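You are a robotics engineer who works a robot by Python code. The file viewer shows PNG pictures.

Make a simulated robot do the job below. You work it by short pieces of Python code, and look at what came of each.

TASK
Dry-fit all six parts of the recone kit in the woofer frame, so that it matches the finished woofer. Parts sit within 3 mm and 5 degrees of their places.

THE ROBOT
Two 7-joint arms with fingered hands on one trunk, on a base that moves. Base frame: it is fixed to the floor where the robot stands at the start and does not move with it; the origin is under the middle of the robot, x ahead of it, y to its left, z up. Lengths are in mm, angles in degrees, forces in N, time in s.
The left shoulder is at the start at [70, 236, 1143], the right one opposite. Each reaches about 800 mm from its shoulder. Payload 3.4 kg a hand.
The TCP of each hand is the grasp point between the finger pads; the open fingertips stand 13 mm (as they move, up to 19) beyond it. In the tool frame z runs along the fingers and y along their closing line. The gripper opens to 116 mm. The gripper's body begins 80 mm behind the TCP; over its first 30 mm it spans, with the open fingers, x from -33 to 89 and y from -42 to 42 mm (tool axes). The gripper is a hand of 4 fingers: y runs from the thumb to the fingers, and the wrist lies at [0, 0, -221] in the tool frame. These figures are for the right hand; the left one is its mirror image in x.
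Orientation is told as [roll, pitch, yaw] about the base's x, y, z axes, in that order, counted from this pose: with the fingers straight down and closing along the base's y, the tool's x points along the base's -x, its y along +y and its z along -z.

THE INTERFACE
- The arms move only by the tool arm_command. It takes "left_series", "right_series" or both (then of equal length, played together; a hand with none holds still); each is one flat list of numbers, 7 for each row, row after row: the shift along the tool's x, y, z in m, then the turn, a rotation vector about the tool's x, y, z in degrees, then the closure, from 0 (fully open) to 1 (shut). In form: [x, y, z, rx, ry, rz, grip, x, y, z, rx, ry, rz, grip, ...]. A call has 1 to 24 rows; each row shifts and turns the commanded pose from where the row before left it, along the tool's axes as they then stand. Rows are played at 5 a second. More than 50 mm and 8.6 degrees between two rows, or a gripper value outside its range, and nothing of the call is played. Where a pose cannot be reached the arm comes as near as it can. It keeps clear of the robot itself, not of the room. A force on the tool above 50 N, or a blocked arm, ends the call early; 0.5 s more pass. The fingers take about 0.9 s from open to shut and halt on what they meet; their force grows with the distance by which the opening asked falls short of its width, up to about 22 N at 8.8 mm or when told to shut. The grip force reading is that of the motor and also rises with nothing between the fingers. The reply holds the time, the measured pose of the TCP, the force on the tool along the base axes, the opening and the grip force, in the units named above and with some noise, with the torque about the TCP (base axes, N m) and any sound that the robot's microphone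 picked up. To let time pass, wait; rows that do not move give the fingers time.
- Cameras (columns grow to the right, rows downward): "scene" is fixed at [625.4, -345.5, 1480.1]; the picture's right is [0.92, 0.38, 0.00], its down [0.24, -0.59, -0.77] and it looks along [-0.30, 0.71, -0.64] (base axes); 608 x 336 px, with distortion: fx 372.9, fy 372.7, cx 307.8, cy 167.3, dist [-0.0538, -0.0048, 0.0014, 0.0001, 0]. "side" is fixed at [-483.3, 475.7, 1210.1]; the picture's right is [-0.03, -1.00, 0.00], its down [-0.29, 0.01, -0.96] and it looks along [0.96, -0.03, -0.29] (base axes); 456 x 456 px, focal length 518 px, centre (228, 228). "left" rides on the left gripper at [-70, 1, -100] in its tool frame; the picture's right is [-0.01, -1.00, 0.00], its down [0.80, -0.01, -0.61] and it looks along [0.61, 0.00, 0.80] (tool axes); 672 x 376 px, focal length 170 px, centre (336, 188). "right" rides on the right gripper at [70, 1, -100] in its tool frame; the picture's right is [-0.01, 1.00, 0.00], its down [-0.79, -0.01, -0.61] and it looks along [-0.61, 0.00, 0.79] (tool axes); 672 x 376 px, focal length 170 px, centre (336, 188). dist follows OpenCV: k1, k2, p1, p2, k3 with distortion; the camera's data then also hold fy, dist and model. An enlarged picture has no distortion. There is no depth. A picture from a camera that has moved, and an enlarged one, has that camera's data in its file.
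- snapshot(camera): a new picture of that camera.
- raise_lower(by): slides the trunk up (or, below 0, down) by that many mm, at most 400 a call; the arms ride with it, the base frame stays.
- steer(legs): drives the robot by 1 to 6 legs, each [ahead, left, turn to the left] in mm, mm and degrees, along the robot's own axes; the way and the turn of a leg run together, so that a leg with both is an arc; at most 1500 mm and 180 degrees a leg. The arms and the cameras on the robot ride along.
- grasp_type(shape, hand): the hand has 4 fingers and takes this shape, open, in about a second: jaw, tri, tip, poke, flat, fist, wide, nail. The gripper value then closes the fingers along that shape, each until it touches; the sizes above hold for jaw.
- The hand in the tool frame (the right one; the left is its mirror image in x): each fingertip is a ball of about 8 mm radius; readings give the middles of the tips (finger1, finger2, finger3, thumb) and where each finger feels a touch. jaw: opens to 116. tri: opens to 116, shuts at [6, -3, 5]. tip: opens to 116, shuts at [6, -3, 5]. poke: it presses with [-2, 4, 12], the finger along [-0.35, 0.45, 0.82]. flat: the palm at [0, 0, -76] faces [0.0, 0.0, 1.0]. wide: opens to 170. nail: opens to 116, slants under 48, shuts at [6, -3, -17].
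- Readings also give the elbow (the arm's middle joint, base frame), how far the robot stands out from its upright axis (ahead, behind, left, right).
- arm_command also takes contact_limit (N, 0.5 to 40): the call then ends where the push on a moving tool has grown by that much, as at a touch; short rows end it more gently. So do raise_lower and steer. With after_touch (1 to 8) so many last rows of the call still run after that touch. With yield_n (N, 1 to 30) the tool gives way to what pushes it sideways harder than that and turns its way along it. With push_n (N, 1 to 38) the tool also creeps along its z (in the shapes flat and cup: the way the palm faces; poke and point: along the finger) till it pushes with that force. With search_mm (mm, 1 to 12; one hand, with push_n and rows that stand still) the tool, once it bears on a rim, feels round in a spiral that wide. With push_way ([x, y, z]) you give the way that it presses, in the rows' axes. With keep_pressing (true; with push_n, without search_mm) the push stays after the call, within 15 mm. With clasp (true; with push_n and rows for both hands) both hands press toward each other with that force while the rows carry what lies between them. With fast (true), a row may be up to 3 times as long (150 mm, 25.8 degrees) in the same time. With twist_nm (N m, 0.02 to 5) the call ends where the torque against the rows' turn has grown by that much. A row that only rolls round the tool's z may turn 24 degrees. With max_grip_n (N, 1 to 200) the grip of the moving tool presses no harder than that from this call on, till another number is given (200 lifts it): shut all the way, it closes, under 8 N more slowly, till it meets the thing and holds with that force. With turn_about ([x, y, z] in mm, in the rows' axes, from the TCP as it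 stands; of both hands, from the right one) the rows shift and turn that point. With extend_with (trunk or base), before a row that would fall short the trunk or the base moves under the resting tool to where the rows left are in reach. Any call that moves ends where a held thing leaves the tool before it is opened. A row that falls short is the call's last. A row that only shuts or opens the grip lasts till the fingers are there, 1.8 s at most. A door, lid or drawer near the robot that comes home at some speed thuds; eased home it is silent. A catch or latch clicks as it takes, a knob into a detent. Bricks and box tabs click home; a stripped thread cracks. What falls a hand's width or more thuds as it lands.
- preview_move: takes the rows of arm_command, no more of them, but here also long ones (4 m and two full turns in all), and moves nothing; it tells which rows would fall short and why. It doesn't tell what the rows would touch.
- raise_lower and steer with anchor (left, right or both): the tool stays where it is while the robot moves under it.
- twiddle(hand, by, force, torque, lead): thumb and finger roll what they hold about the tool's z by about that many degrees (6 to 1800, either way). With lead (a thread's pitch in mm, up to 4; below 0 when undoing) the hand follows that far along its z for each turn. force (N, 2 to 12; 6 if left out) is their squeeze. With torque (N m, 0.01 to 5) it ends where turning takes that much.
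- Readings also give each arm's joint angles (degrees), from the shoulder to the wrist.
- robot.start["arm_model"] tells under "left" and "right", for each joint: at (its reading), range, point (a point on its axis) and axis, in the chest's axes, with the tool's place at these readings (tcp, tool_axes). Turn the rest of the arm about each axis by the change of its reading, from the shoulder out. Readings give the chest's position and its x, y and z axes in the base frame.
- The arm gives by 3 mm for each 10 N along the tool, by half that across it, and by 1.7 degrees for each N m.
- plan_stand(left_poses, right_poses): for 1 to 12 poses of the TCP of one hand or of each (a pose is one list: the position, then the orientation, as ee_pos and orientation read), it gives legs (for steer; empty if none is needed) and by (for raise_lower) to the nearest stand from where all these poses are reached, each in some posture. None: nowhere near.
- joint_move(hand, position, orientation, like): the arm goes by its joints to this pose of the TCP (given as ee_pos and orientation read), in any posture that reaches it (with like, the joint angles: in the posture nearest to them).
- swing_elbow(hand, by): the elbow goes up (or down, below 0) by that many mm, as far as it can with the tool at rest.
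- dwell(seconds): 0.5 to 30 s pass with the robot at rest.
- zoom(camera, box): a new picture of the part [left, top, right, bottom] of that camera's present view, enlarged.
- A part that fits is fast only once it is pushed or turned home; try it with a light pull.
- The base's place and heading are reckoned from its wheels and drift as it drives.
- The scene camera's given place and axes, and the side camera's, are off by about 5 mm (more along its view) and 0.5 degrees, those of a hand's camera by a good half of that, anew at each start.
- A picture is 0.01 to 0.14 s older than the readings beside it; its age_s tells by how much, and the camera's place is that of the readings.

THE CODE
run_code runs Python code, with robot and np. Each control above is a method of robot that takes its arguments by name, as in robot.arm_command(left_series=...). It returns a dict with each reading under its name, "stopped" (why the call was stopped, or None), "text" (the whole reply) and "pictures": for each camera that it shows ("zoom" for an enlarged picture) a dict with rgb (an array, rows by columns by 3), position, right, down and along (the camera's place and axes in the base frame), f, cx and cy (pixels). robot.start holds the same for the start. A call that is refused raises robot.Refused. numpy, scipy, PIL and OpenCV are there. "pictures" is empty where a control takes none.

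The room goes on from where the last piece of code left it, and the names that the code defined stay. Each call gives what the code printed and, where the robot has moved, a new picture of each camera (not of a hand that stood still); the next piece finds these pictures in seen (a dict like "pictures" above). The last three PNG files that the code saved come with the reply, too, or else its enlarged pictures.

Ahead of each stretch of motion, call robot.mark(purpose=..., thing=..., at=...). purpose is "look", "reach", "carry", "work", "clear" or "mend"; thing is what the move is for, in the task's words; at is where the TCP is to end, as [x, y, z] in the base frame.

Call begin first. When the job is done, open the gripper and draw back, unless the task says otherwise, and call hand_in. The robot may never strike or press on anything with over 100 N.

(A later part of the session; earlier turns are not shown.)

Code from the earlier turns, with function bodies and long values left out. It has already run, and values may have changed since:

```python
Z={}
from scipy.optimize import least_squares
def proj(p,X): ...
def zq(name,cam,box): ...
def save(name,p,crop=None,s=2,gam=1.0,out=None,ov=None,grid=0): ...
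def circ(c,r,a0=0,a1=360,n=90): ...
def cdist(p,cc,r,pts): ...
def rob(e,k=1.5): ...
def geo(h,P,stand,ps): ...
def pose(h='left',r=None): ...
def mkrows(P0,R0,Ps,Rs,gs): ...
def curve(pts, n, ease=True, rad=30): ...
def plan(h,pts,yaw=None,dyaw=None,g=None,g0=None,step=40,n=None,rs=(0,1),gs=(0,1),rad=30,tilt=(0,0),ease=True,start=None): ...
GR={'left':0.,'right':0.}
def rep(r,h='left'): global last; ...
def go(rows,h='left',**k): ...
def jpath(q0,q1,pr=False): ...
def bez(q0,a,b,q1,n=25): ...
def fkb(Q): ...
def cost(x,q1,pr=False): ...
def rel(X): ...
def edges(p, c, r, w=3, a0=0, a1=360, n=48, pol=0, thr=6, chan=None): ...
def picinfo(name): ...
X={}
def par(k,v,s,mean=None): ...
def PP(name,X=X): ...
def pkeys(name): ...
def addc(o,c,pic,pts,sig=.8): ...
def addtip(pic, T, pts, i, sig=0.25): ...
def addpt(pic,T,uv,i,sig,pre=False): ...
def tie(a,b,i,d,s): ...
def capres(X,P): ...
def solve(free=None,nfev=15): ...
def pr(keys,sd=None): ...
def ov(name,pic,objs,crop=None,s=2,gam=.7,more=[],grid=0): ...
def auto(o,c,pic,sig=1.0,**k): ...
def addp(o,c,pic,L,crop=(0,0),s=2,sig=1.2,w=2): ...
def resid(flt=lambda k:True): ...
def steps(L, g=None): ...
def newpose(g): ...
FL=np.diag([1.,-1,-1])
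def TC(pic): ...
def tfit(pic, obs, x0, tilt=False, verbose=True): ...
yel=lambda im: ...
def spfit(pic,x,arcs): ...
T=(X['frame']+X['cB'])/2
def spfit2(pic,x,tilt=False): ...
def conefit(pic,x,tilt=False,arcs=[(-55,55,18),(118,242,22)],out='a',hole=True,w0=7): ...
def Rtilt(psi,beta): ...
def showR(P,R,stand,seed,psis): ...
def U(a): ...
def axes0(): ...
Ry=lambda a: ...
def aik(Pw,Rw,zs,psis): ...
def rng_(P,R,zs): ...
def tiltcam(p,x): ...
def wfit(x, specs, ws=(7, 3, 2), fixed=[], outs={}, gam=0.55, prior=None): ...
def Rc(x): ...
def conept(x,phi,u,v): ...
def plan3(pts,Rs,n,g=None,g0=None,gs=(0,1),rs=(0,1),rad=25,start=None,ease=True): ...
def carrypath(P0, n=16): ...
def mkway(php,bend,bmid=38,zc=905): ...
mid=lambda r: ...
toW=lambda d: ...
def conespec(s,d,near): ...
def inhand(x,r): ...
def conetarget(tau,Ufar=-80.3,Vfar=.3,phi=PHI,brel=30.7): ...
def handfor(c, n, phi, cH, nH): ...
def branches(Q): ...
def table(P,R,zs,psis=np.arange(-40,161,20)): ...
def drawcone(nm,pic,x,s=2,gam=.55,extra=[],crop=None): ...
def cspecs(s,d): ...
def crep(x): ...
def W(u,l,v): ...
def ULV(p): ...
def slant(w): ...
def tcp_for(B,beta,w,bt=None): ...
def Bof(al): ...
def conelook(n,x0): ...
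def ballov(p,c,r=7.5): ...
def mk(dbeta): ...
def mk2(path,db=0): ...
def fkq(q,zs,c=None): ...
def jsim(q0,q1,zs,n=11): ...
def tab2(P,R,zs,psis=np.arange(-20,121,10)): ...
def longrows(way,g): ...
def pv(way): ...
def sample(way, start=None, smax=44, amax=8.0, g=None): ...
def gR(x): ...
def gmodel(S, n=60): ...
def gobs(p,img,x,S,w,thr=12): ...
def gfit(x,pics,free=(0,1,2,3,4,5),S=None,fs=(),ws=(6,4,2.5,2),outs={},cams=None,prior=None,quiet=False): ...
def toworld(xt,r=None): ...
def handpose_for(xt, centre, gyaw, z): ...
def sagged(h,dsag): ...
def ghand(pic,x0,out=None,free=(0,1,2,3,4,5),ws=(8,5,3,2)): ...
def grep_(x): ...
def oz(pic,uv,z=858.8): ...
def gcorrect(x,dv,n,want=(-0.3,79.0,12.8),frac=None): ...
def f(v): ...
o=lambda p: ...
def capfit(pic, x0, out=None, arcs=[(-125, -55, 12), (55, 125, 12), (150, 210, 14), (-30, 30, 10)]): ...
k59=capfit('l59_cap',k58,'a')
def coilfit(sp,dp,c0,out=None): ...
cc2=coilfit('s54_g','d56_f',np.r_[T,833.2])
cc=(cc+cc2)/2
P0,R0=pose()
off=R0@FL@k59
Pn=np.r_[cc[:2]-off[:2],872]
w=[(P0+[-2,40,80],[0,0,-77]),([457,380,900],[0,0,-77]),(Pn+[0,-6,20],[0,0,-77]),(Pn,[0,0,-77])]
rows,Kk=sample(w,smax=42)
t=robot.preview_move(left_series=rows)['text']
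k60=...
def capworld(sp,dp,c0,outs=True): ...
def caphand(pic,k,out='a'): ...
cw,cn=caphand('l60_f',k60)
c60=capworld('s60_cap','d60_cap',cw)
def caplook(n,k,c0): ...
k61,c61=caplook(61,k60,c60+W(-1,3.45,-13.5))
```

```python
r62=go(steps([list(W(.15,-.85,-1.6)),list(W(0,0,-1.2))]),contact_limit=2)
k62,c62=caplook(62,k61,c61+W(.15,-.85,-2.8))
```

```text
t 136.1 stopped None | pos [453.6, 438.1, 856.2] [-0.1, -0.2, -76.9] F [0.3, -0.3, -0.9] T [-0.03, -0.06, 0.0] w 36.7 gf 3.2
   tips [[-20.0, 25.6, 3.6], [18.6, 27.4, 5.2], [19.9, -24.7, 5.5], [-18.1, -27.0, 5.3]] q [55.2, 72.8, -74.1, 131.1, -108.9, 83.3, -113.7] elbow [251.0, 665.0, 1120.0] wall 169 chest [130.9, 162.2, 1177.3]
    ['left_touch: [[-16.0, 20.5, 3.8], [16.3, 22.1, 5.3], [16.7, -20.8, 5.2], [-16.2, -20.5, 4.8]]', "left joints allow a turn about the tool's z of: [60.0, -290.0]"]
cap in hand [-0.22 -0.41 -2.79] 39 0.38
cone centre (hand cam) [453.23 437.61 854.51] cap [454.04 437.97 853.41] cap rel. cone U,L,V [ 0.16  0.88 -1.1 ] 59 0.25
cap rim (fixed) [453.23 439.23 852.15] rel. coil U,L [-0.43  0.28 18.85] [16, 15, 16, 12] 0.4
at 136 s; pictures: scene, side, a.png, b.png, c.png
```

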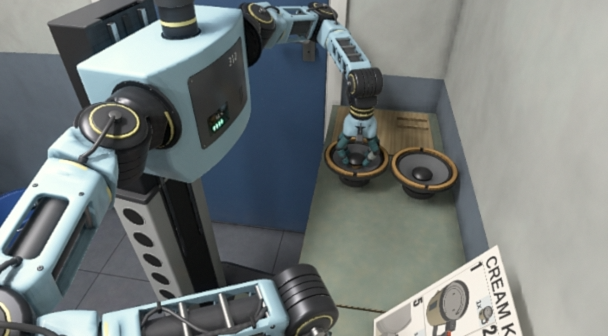

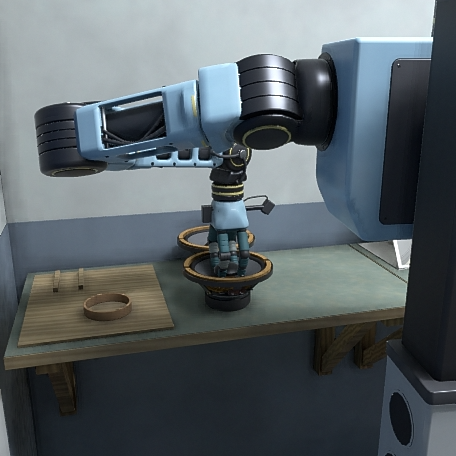

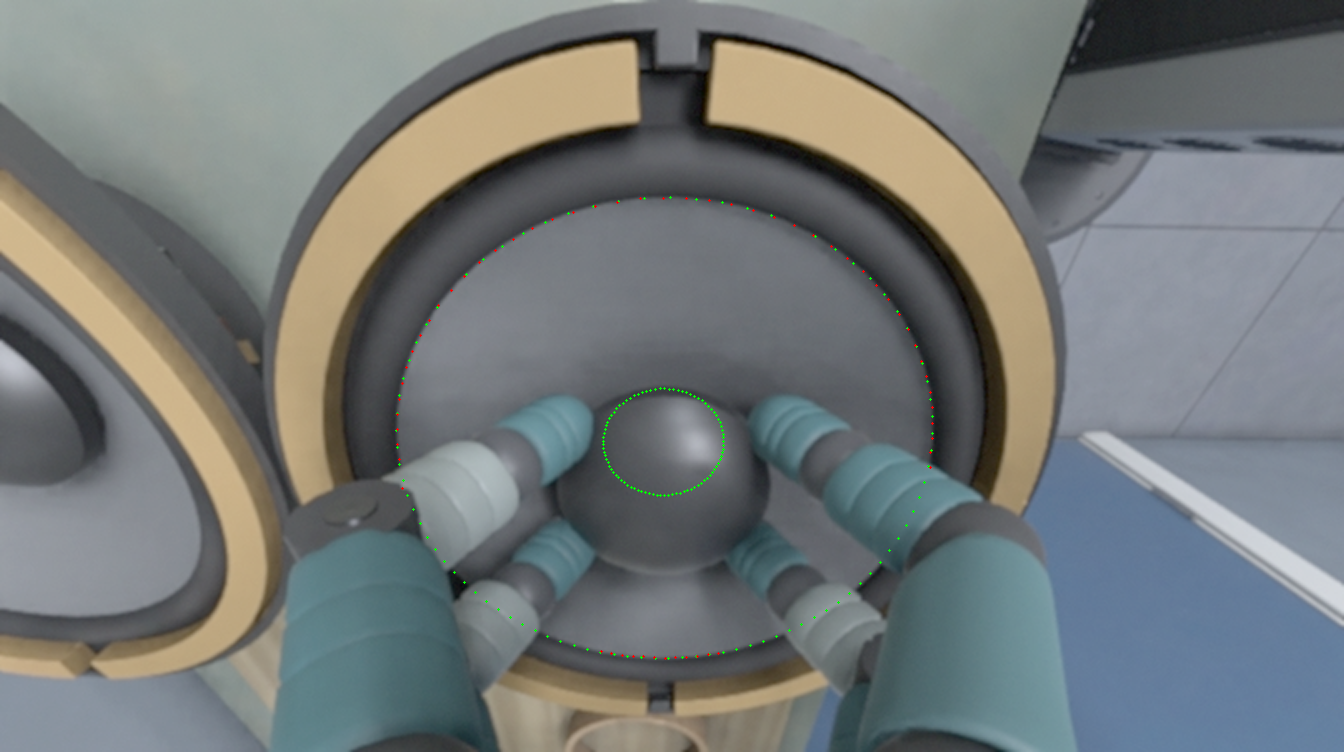

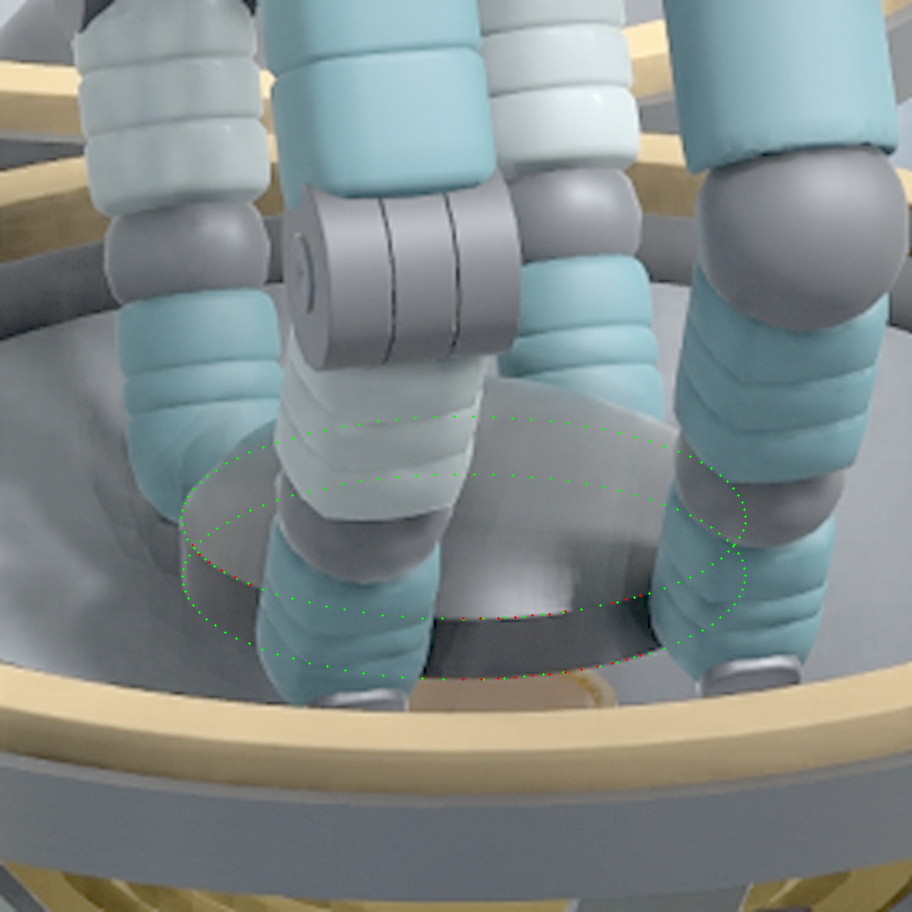

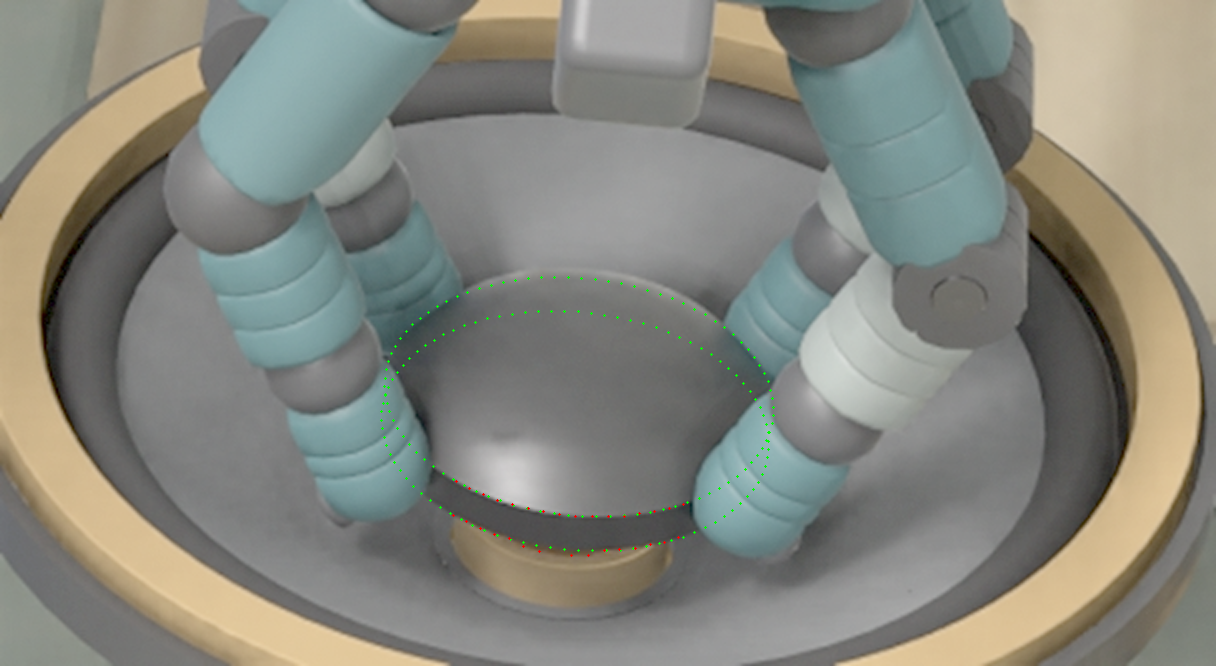

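```python
P0,R0=pose()
r63=go(steps([list(W(.2,-.45,-.7)),[0,0,0]]))
robot.mark(purpose='clear',thing='dust cap',at=[float(v) for v in P0+[0,0,60]])
r64=go(steps([[0,0,0]],g=1-44.5/116))
zq('l64_f','left',[150,10,530,270]); newpose('l64'); zq('d64_cap','side',[205,243,250,288]); zq('s64_cap','scene',[338,138,378,172])
save('a',Z['l64_f'],None,2,.6); save('b',Z['d64_cap'],None,2,.5); save('c',Z['s64_cap'],None,2,.5)
```

```text
t 136.5 stopped None | pos [453.6, 438.0, 856.2] [-0.2, -0.2, -76.9] F [0.4, -0.3, -0.3] T [-0.02, -0.01, -0.01] w 36.7 gf 3.0
   tips [[-20.0, 25.6, 3.6], [18.6, 27.4, 5.2], [19.9, -24.7, 5.5], [-18.1, -27.0, 5.3]] q [55.2, 72.8, -74.1, 131.1, -108.9, 83.3, -113.7] elbow [251.0, 665.0, 1120.0] wall 169 chest [130.9, 162.2, 1177.3]
    ['left_touch: [[-15.9, 20.6, 3.8], [15.7, 22.1, 4.6], [16.4, -21.1, 5.2], [-15.3, -21.4, 4.9]]', "left joints allow a turn about the tool's z of: [60.0, -290.0]"]
t 137.6 stopped None | pos [453.6, 438.1, 856.3] [-0.1, -0.2, -76.9] F [0.1, -0.1, -0.3] T [-0.02, 0.0, -0.02] w 44.0 gf 0.0
   tips [[-18.8, 28.9, 4.4], [19.4, 31.0, 5.6], [19.6, -30.4, 4.7], [-19.1, -30.5, 4.1]] q [55.2, 72.8, -74.1, 131.1, -108.9, 83.3, -113.7] elbow [251.0, 665.0, 1120.0] wall 169 chest [131.0, 162.2, 1177.3]
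    ['left_mean force: [-0.06, 0.13, 0.09]', "left joints allow a turn about the tool's z of: [60.0, -290.0]"]
at 138 s; pictures: scene, left, side, a.png, b.png, c.png
```

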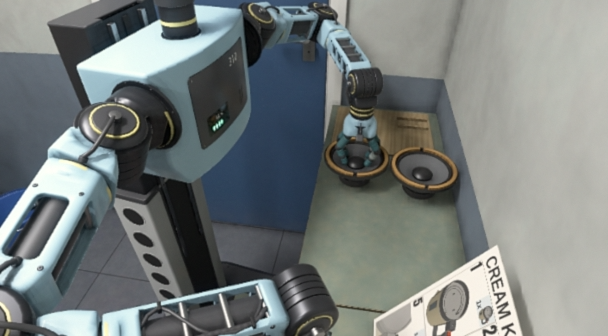

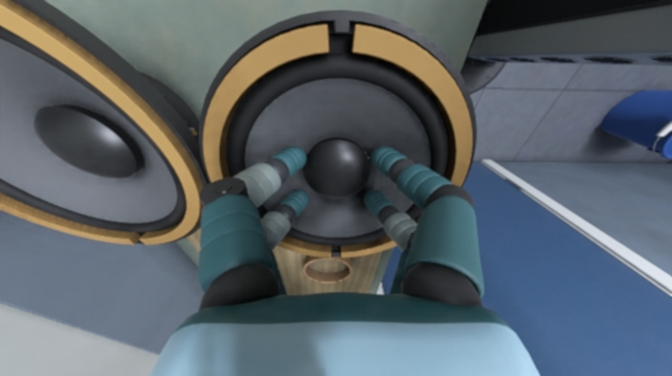

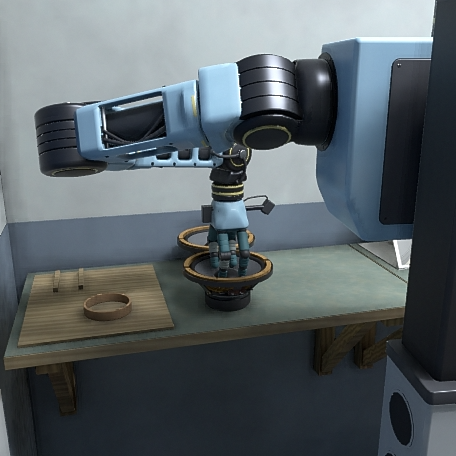

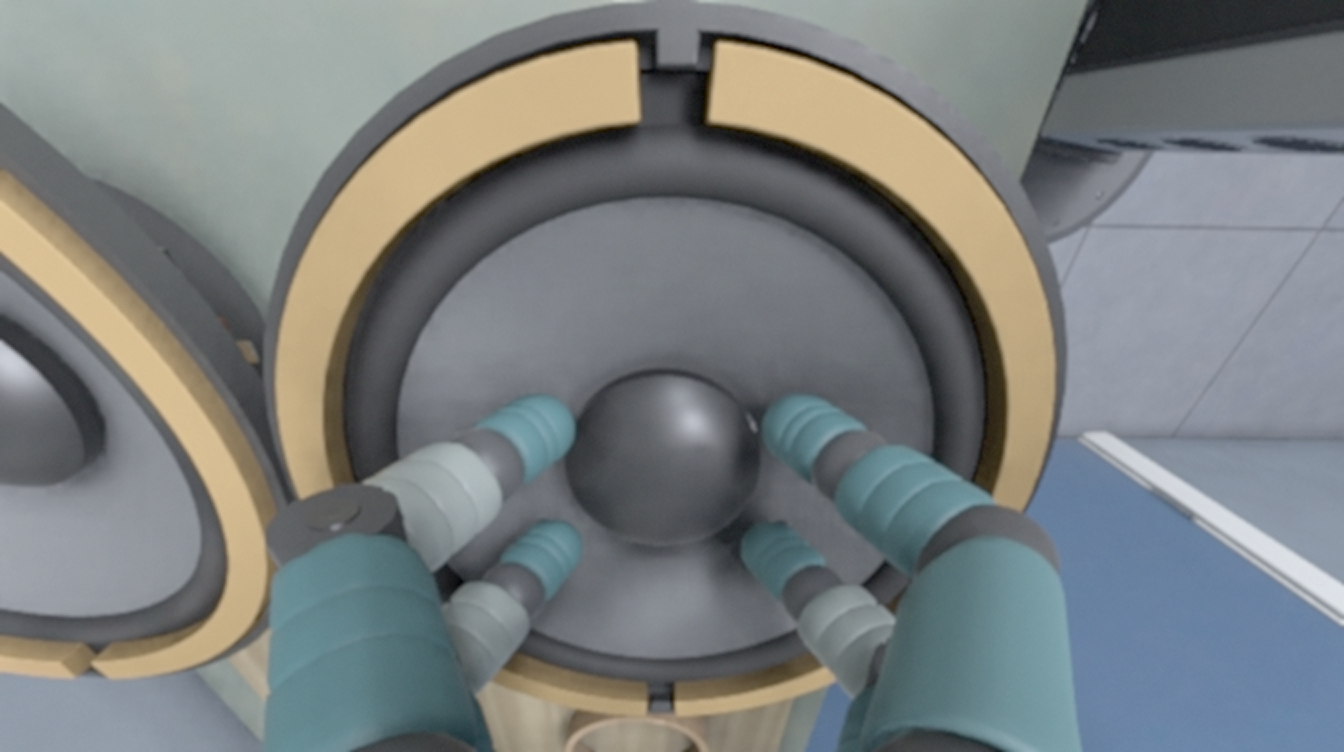

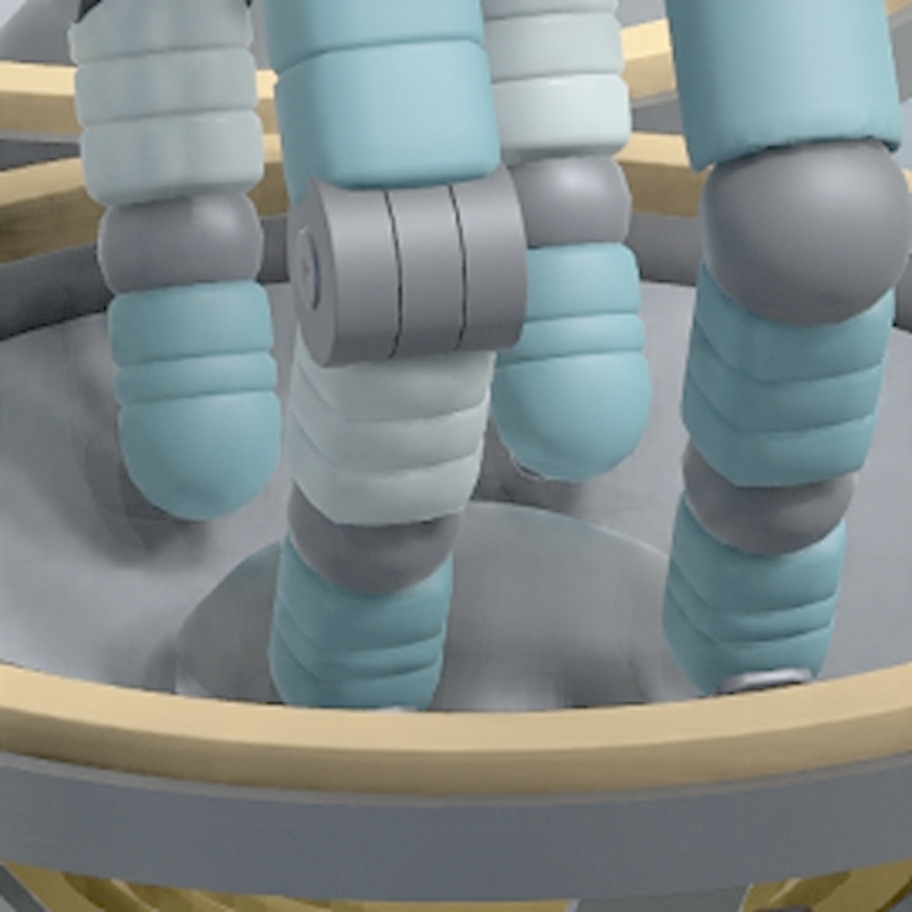

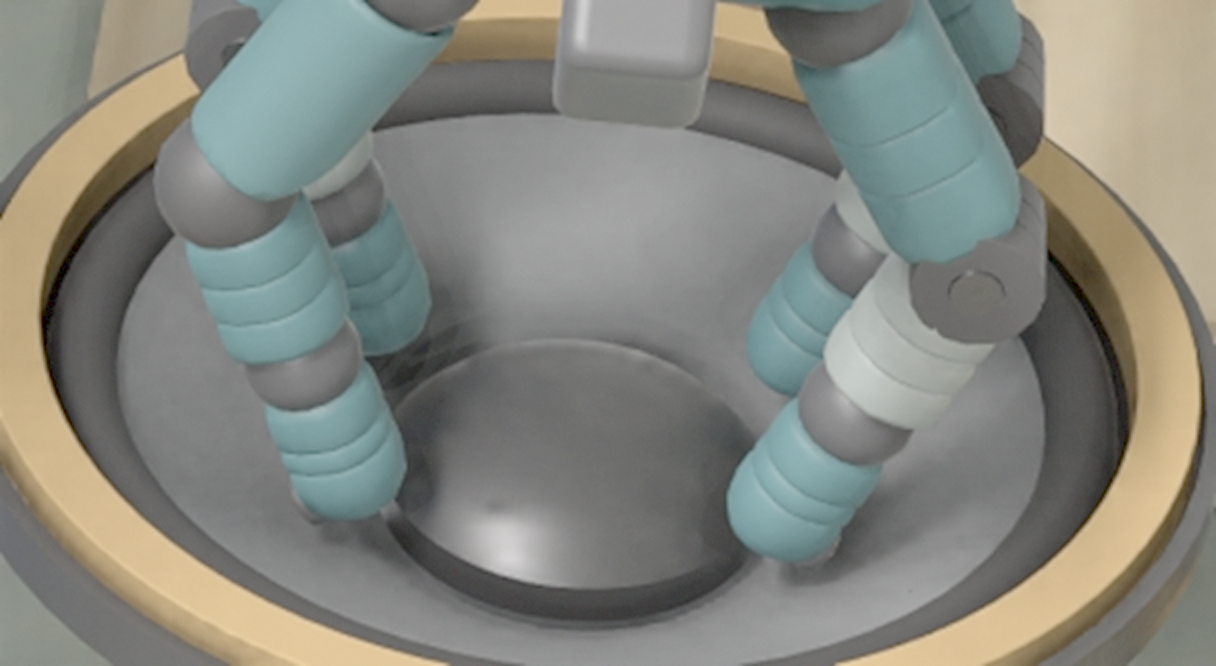

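```python
zq('l64_cap','left',[265,110,415,235]); k64=capfit('l64_cap',k62+[0,0,-12.8],'a'); P,R=pose(); cw,cn=caphand('l64_f',k64,None)
def capscene(pic,c0,z,nm):
    p=PP(pic); c=np.array(c0,float)
    for w_ in (6,4,3):
        a=edges(p,c,26.8,w=w_,a0=-135,a1=-20,n=24,pol=-1,thr=4); b=edges(p,c-[0,0,6],26.8,w=w_,a0=-135,a1=-20,n=24,pol=1,thr=4)
        s=least_squares(lambda v:np.r_[rob(cdist(p,np.r_[c0[0]+v[0],c0[1],v[1]],26.8,a),.5),rob(cdist(p,np.r_[c0[0]+v[0],c0[1],v[1]-6],26.8,b),.5)],[c[0]-c0[0],c[2]]); c=np.r_[c0[0]+s.x[0],c0[1],s.x[1]]
    print(pic,c.round(2),np.std(s.fun).round(2)); save(nm,Z[pic],None,2,.5,ov=[(proj(p,circ(c+[0,0,dz],26.8))-.5,(0,255,0)) for dz in(0,-6)]); return c
capscene('s64_cap',np.r_[cc[:2],839.3],839.3,'b')
zq('s64_fin','scene',[403,157,443,191]); capscene('s64_fin',np.r_[X['fin'],839.3],839.3,'c')
```

```text
cap in hand [ -0.79  -1.24 -13.49] 38 0.82
cone centre (hand cam) [453.15 437.48 854.49] cap [454.98 437.56 842.81] cap rel. cone U,L,V [ -0.34   1.8  -11.68] 58 0.23
s64_cap [453.55 439.59 839.31] 0.17
s64_fin [631.   459.52 838.58] 0.92
at 138 s; pictures: a.png, b.png, c.png
```

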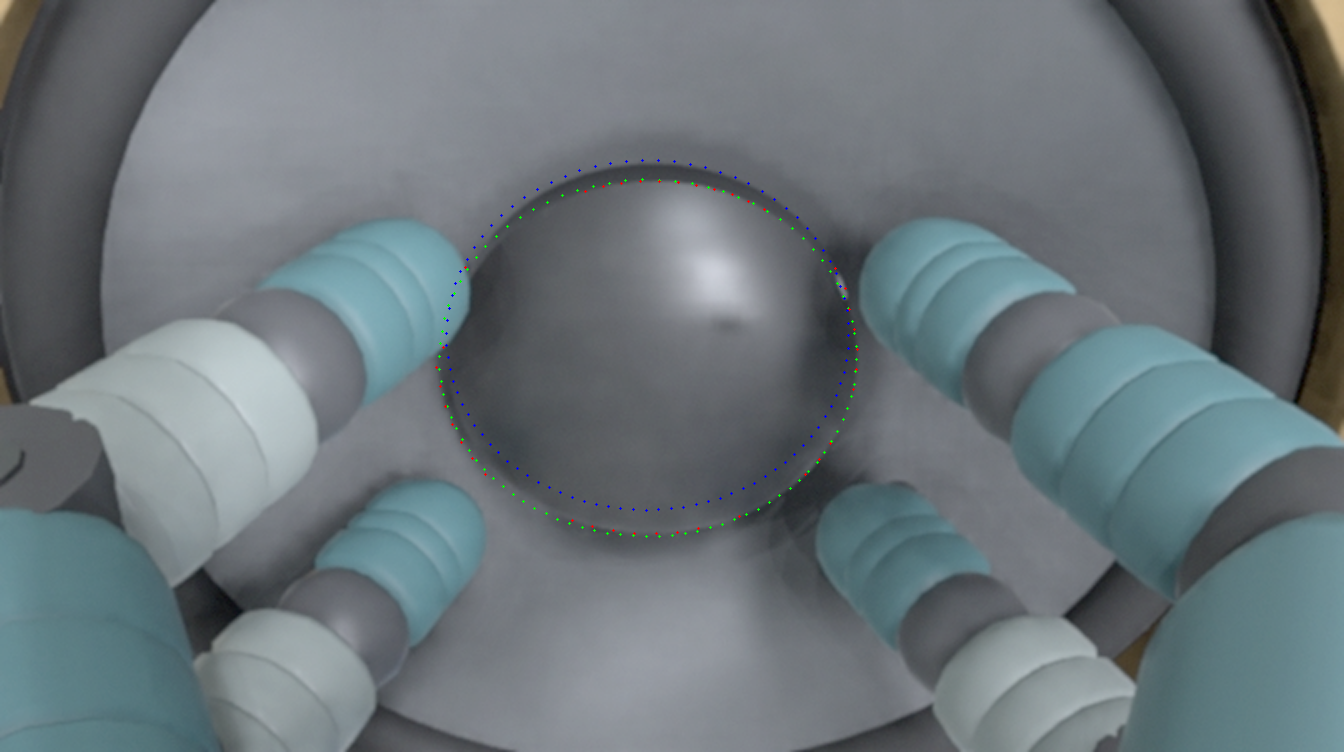

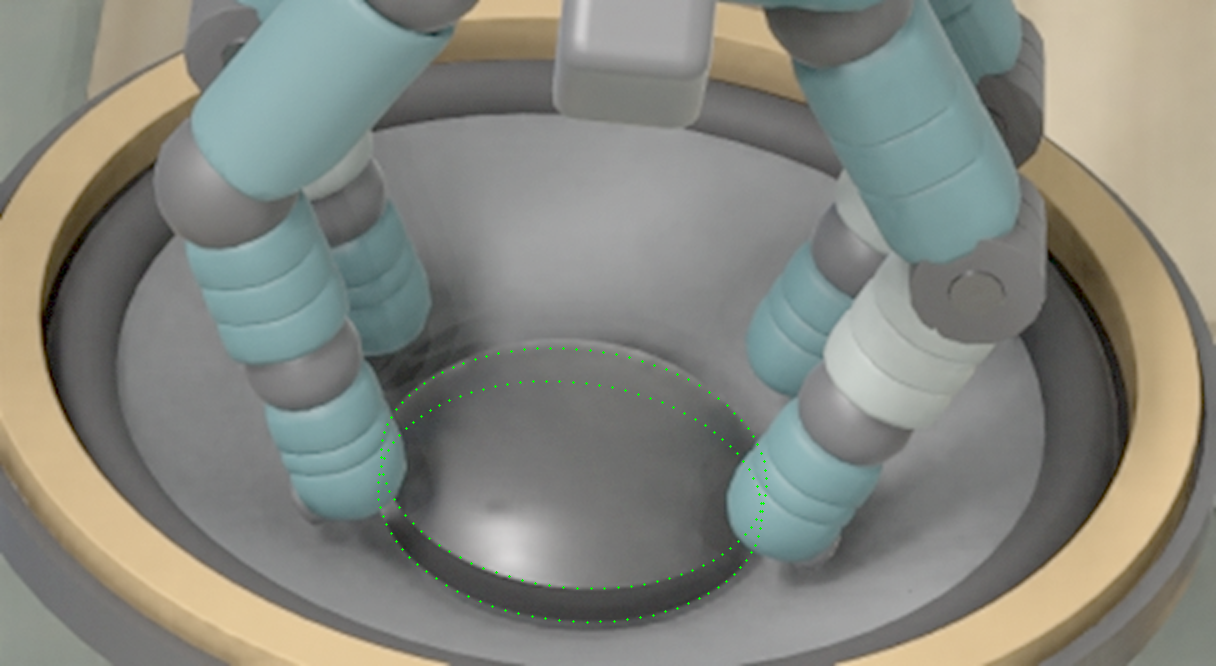

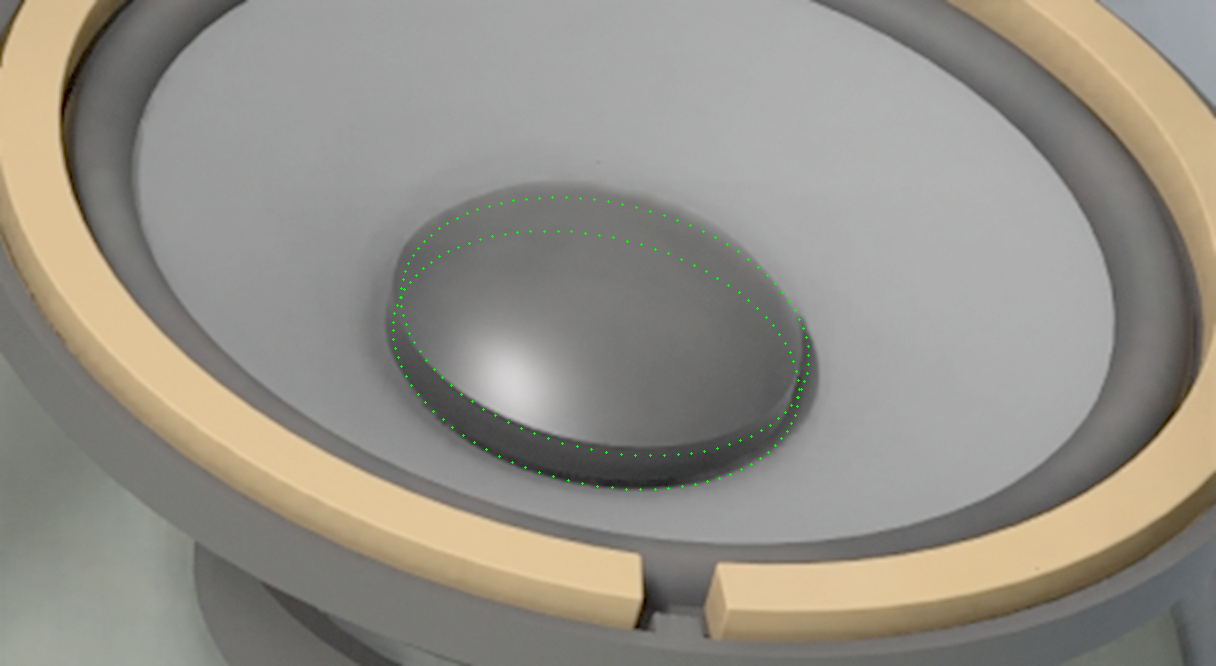

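```python
P0,R0=pose(); Pe=np.array([610,265,945.])
w=[(P0+[1,-1,52],[0,0,-77]),([520,365,935],[0,0,-77]),(Pe,[0,0,-77])]
rows,Kk=sample(w,smax=40); a=np.array(rows).reshape(-1,7); n=len(a); a[:,6]=GR['left']*(1-np.clip((np.arange(n)-1.)/(n-3),0,1)); rows=a.ravel().tolist()
print(np.c_[Kk[:,:3].round(0),(1-a[:,6])*116].round(0).tolist())
t=robot.preview_move(left_series=rows)['text']; print(t[:200])
if t.startswith('every'):
    robot.mark(purpose='clear',thing='dust cap',at=[float(v) for v in Pe])
    r65=go(rows)
    zq('s65_all','scene',[316,122,466,208]); zq('d65_all','side',[165,205,285,325]); zq('s65_f','scene',[320,134,396,202]); zq('s65_cap','scene',[338,142,378,176]); zq('d65_cap','side',[205,243,250,288])
    save('a',Z['s65_all'],None,2,.7); save('b',Z['d65_all'],None,2,.7); save('c',Z['s65_f'],None,2,.6)
```

```text
[[454.0, 438.0, 876.0, 44.0], [466.0, 424.0, 909.0, 44.0], [491.0, 397.0, 923.0, 59.0], [517.0, 368.0, 931.0, 73.0], [544.0, 339.0, 937.0, 87.0], [570.0, 309.0, 941.0, 102.0], [597.0, 280.0, 944.0, 116.0], [610.0, 265.0, 945.0, 116.0]]
every row is in reach
left fingertips at the last pose, as now bent (base frame): [[642.0, 254.0, 940.0], [635.0, 291.0, 939.0], [576.0, 277.0, 939.0], [584.0, 240.0, 939.0]]
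t 139.8 stopped None | pos [610.5, 265.4, 944.2] [-0.3, -0.1, -76.9] F [0.6, -0.6, -0.5] T [-0.01, 0.04, 0.01] w 114.1 gf 0.0
   tips [[-18.8, 66.5, 4.1], [18.5, 66.7, 4.7], [18.8, -65.7, 3.7], [-19.4, -65.8, 3.7]] q [74.4, 22.9, -72.4, 89.6, -104.5, 100.9, -108.7] elbow [428.6, 503.8, 1114.8] wall 366 chest [131.7, 162.1, 1177.1]
    ["left joints allow a turn about the tool's z of: [60.0, -280.0]"]
at 140 s; pictures: scene, left, side, a.png, b.png, c.png
```

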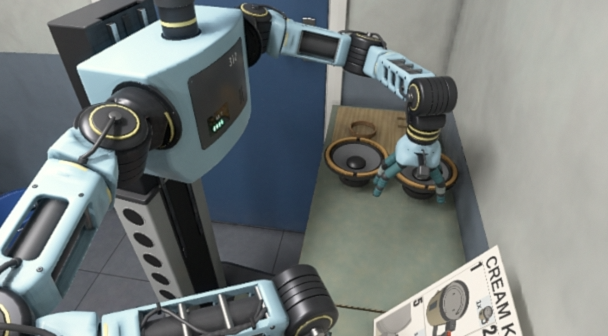

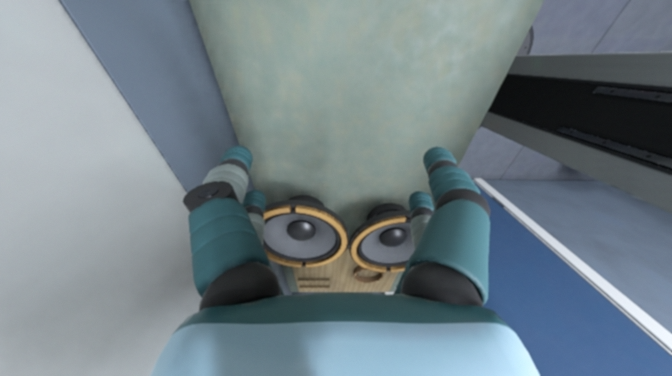

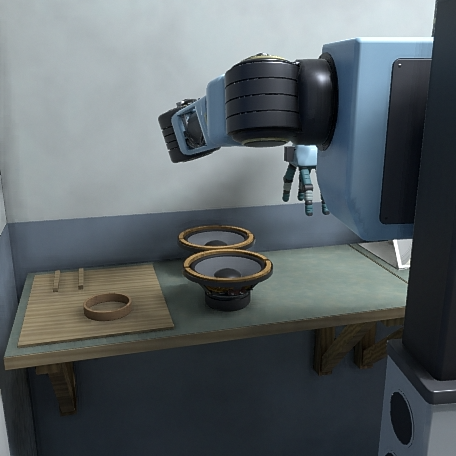

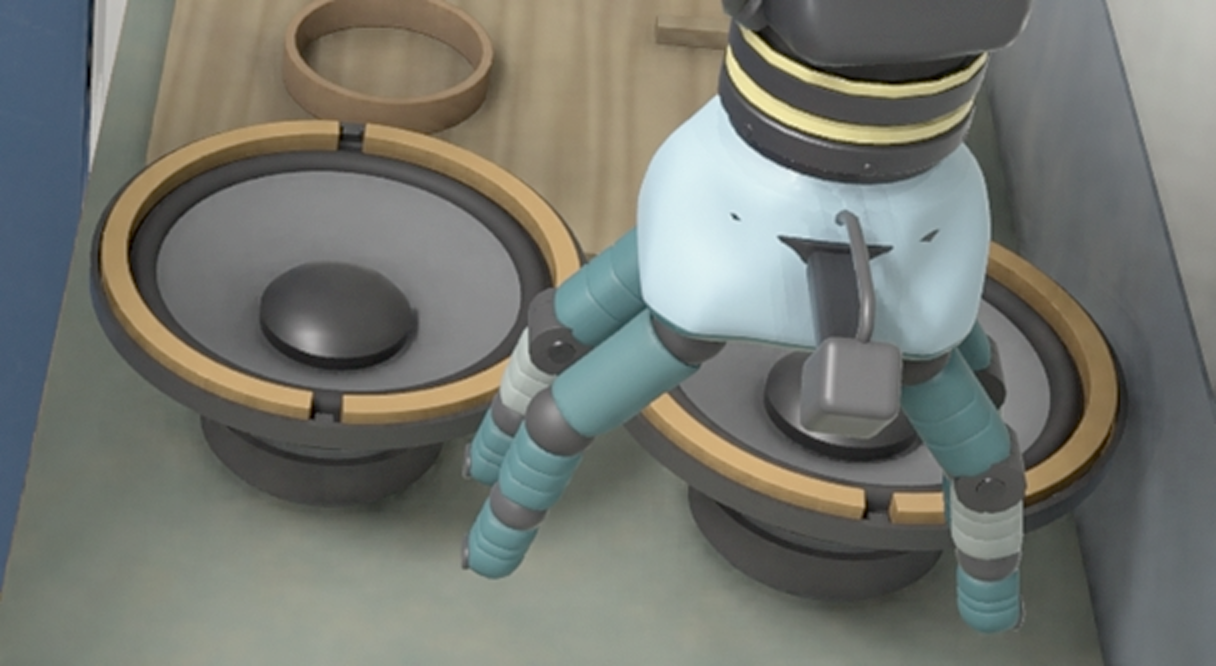

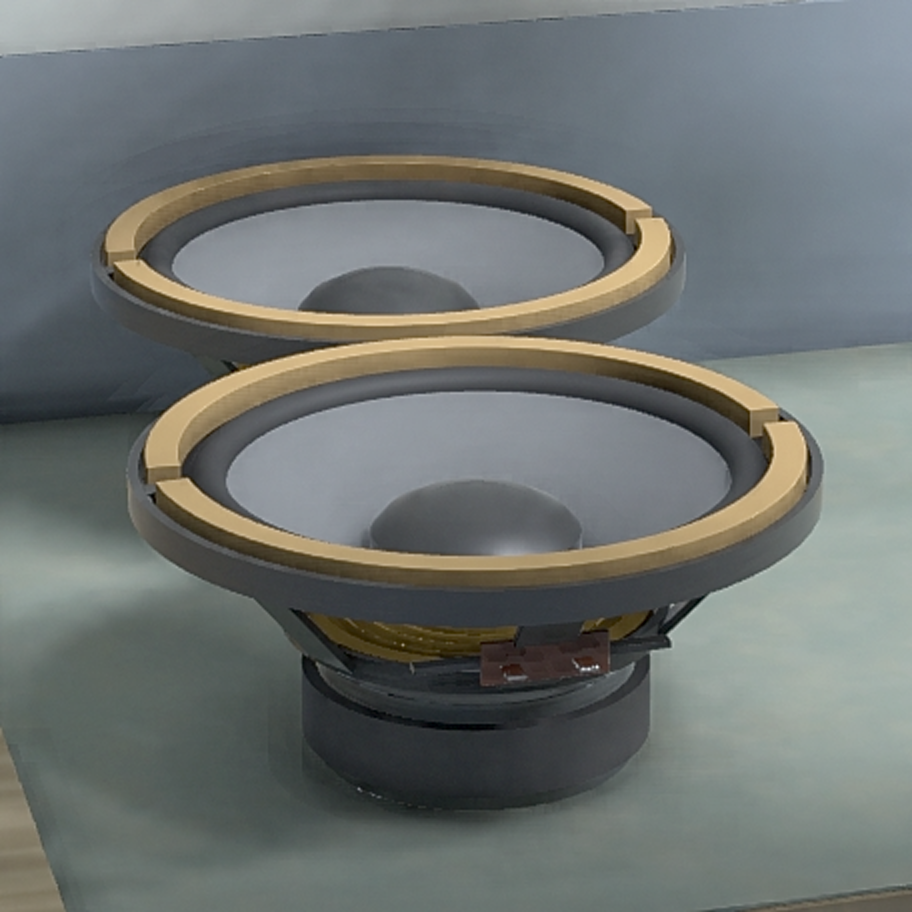

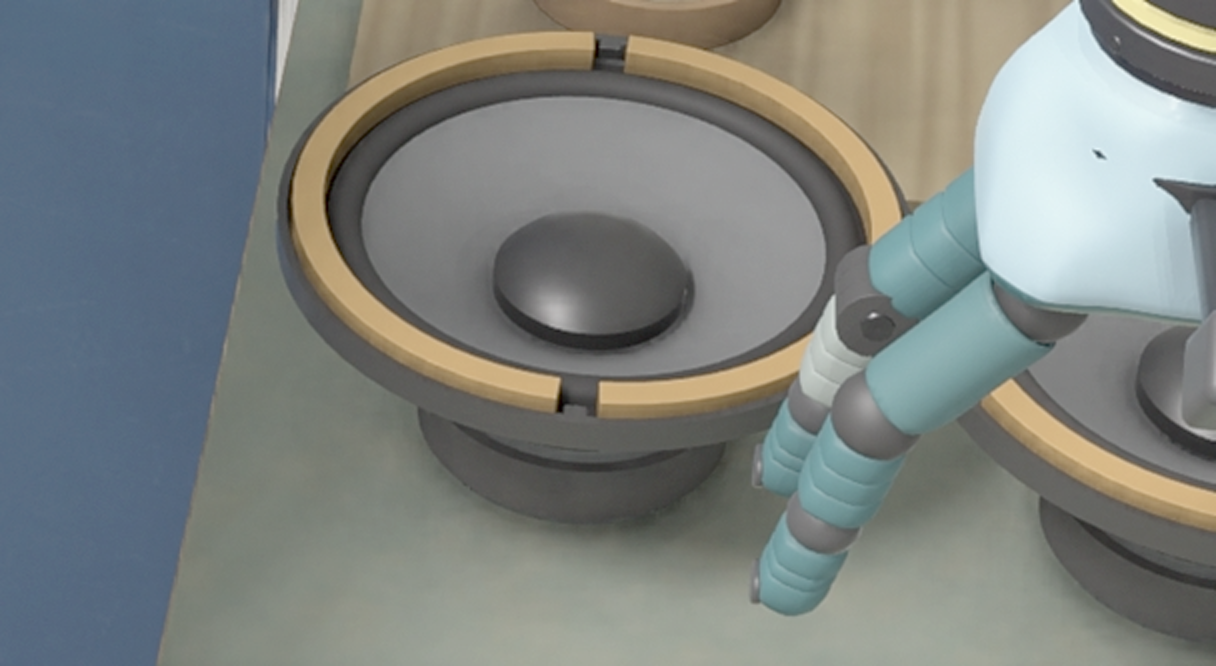

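```python
gobs0=gobs
def gobs(p,img,x,S,w,thr=12):
    o=gobs0(p,img,x,S,w,thr); M=gmodel(S)[1]; return o[M[o[:,0].astype(int),2]>5.5]
for yaw in (192.8,12.8):
    x0=np.r_[T,855,yaw,0,0]; x=gfit(x0,['d65_all','s56_f' if yaw<100 else 's65_f','s54_g'][:2]+(['s65_f'] if yaw<100 else []),ws=(4,3,2),prior=lambda y:(y-x0)/3); grep_(x)
for yaw in (192.8,12.8):
    x0=np.r_[X['fin'],855,yaw,0,0]; x=gfit(x0,['d65_all','s_fin'],ws=(6,4,3,2),prior=lambda y:(y-x0)/3)
gobs=gobs0
sp=[('s65_f',0.3,63.7,[(-215,-20,40),(20,140,20)],-1,None),('d65_all',0.3,63.7,[(-100,105,30)],-1,None)]
crep(wfit(np.r_[T,854.2,0,0],sp,ws=(4,3,2)))
xc=wfit(np.r_[cc[:2],839.3,0,0],[('s65_cap',0,26.8,[(-150,-10,30)],-1,None),('s65_cap',-6,26.8,[(-150,-10,30)],1,None),('d65_cap',0,26.8,[(75,100,8),(-100,-78,8)],0,None)],ws=(5,3,2),outs={'a':'s65_cap','b':'d65_cap'},prior=lambda x:np.r_[x[3:]/10]); print('cap',ULV(xc[:3]).round(1),xc[3:])
zq('d65_sp','side',[198,272,258,312]); p=PP('d65_sp'); save('c',Z['d65_sp'],None,2,.5,ov=[(proj(p,circ(np.r_[T,821.5],45.4))-.5,(0,255,0))])
```

```text
gasket [453.0, 439.64, 855.28, 192.77, 0.09, -0.22] {} [('d65_all', 61, 0.3), ('s65_f', 58, 0.44)]
end- ULV [78.4 -4.7  1.1] r 78.6 | mid ULV [ -0.2 -79.1   0.8] r 79.1 | end+ ULV [-79.4  -5.3   1. ] r 79.5 | centre [-0.5 -0.1  1.1] yaw 192.8
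gasket [453.2, 439.88, 855.28, 12.98, 0.21, -0.12] {} [('d65_all', 51, 0.22), ('s56_f', 47, 0.46), ('s65_f', 35, 0.26)]
end- ULV [-79.2   5.1   0.9] r 79.4 | mid ULV [-0.3 79.2  1.3] r 79.2 | end+ ULV [78.6  5.2  1.3] r 78.8 | centre [-0.3  0.2  1.1] yaw 13.0
gasket [629.76, 459.35, 855.55, 192.74, -0.05, 0.04] {} [('d65_all', 59, 0.32), ('s_fin', 55, 0.35)]
gasket [629.69, 459.57, 855.59, 12.78, 0.12, -0.13] {} [('d65_all', 60, 0.33), ('s_fin', 55, 0.3)]
pose [452.86, 439.82, 853.62, -0.66, -0.13] [('s65_f', 63.7, 60, 0.3), ('d65_all', 63.7, 28, 0.7)]
U,L,V centre [-0.3, -0.2, -0.6] far [-80.3, -0.2, 0.4] near [79.7, -0.2, -1.5] neck [-0.6, -0.2, -31.1] tilt -0.7 side tilt -0.0
pose [453.56, 439.71, 839.23, 0.05, -0.11] [('s65_cap', 26.8, 26, 0.2), ('s65_cap', 26.8, 30, 0.2), ('d65_cap', 26.8, 16, 0.4)]
cap [ -0.5   0.5 -15. ] [ 0.05 -0.11]
at 140 s; pictures: a.png, b.png, c.png
```

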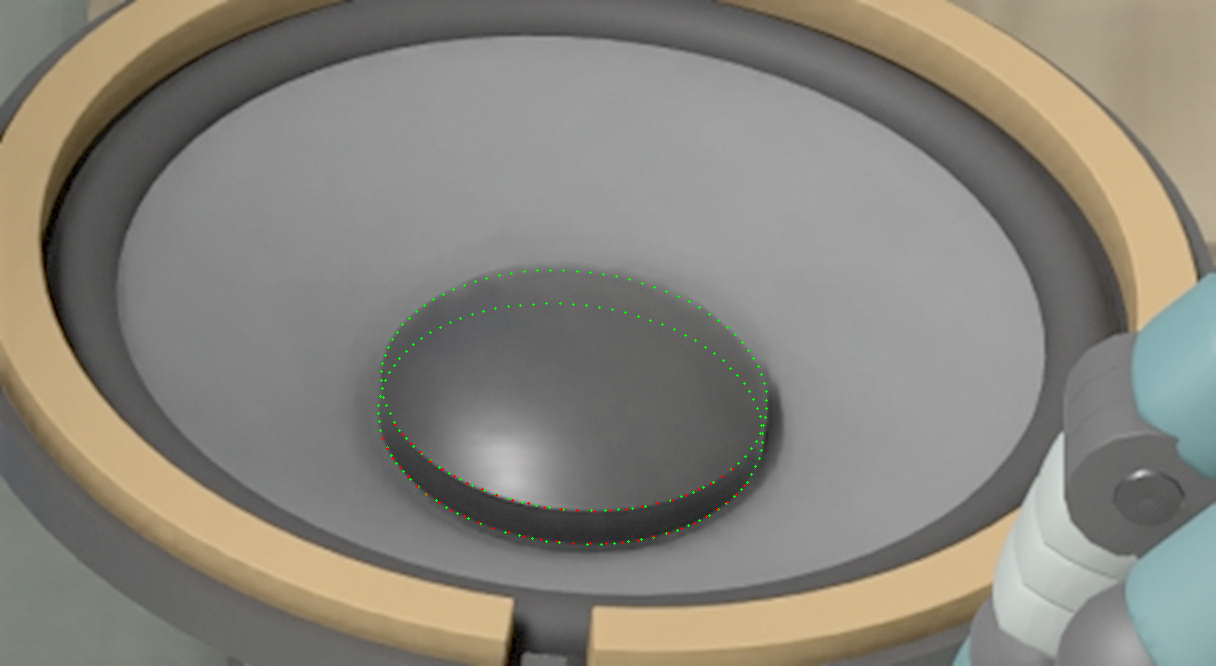

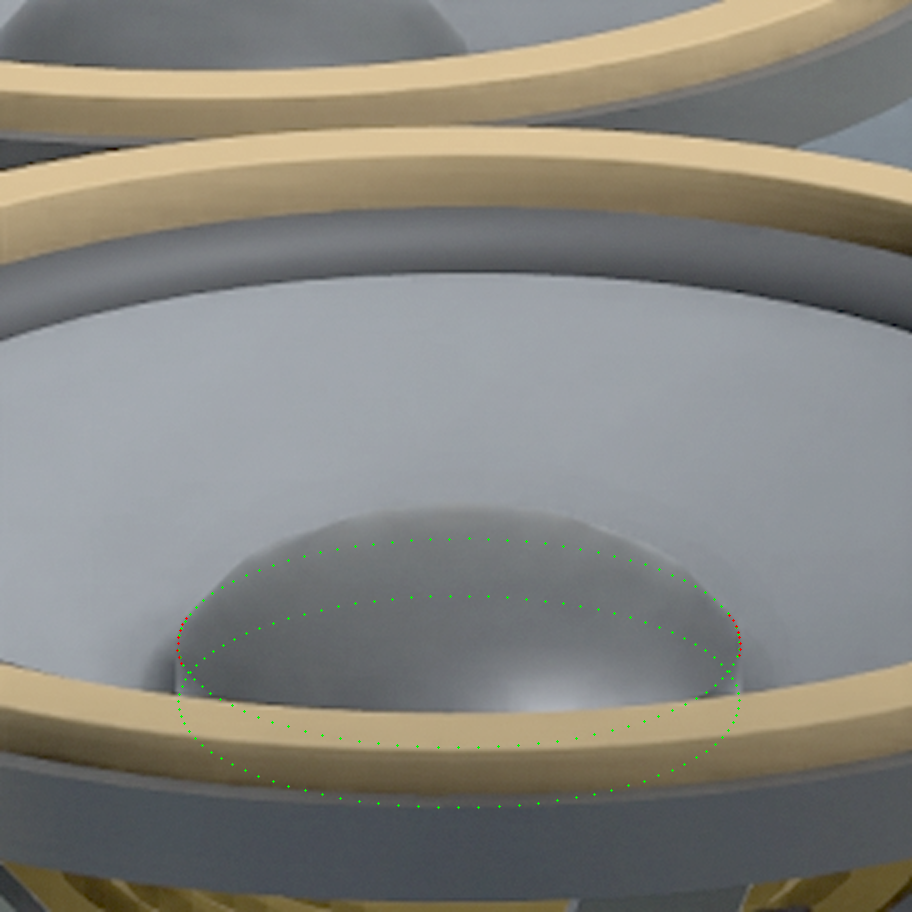

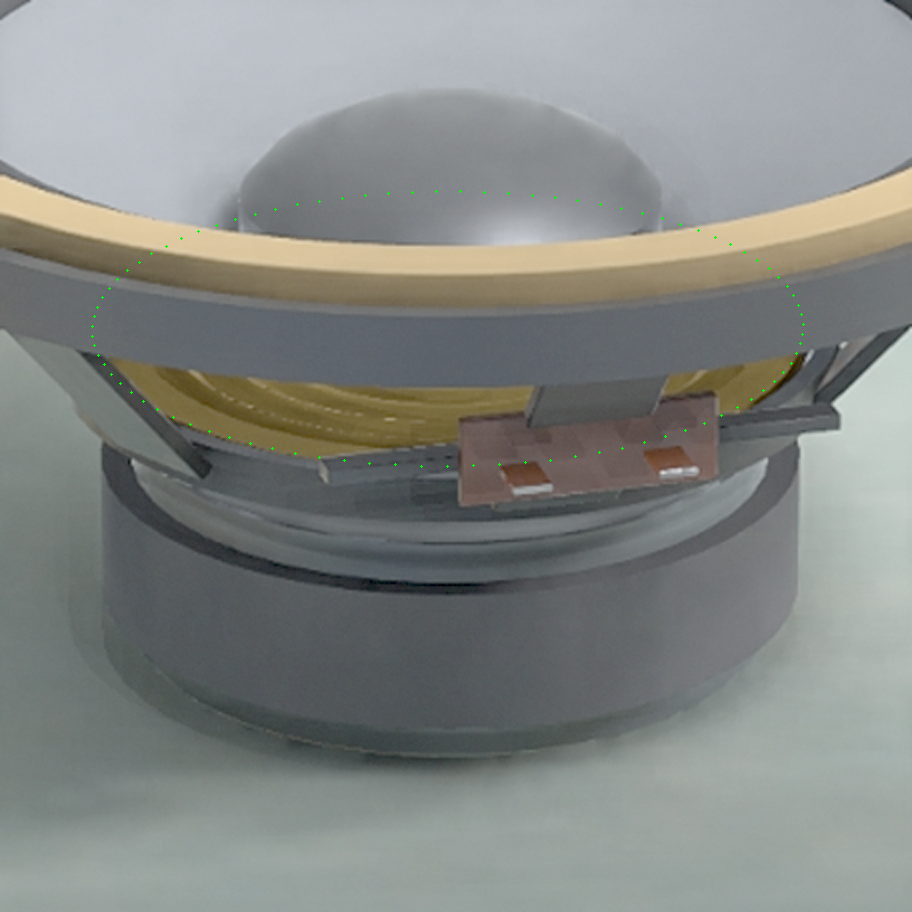

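Request:
hand_in()

```text
Handed in.
```

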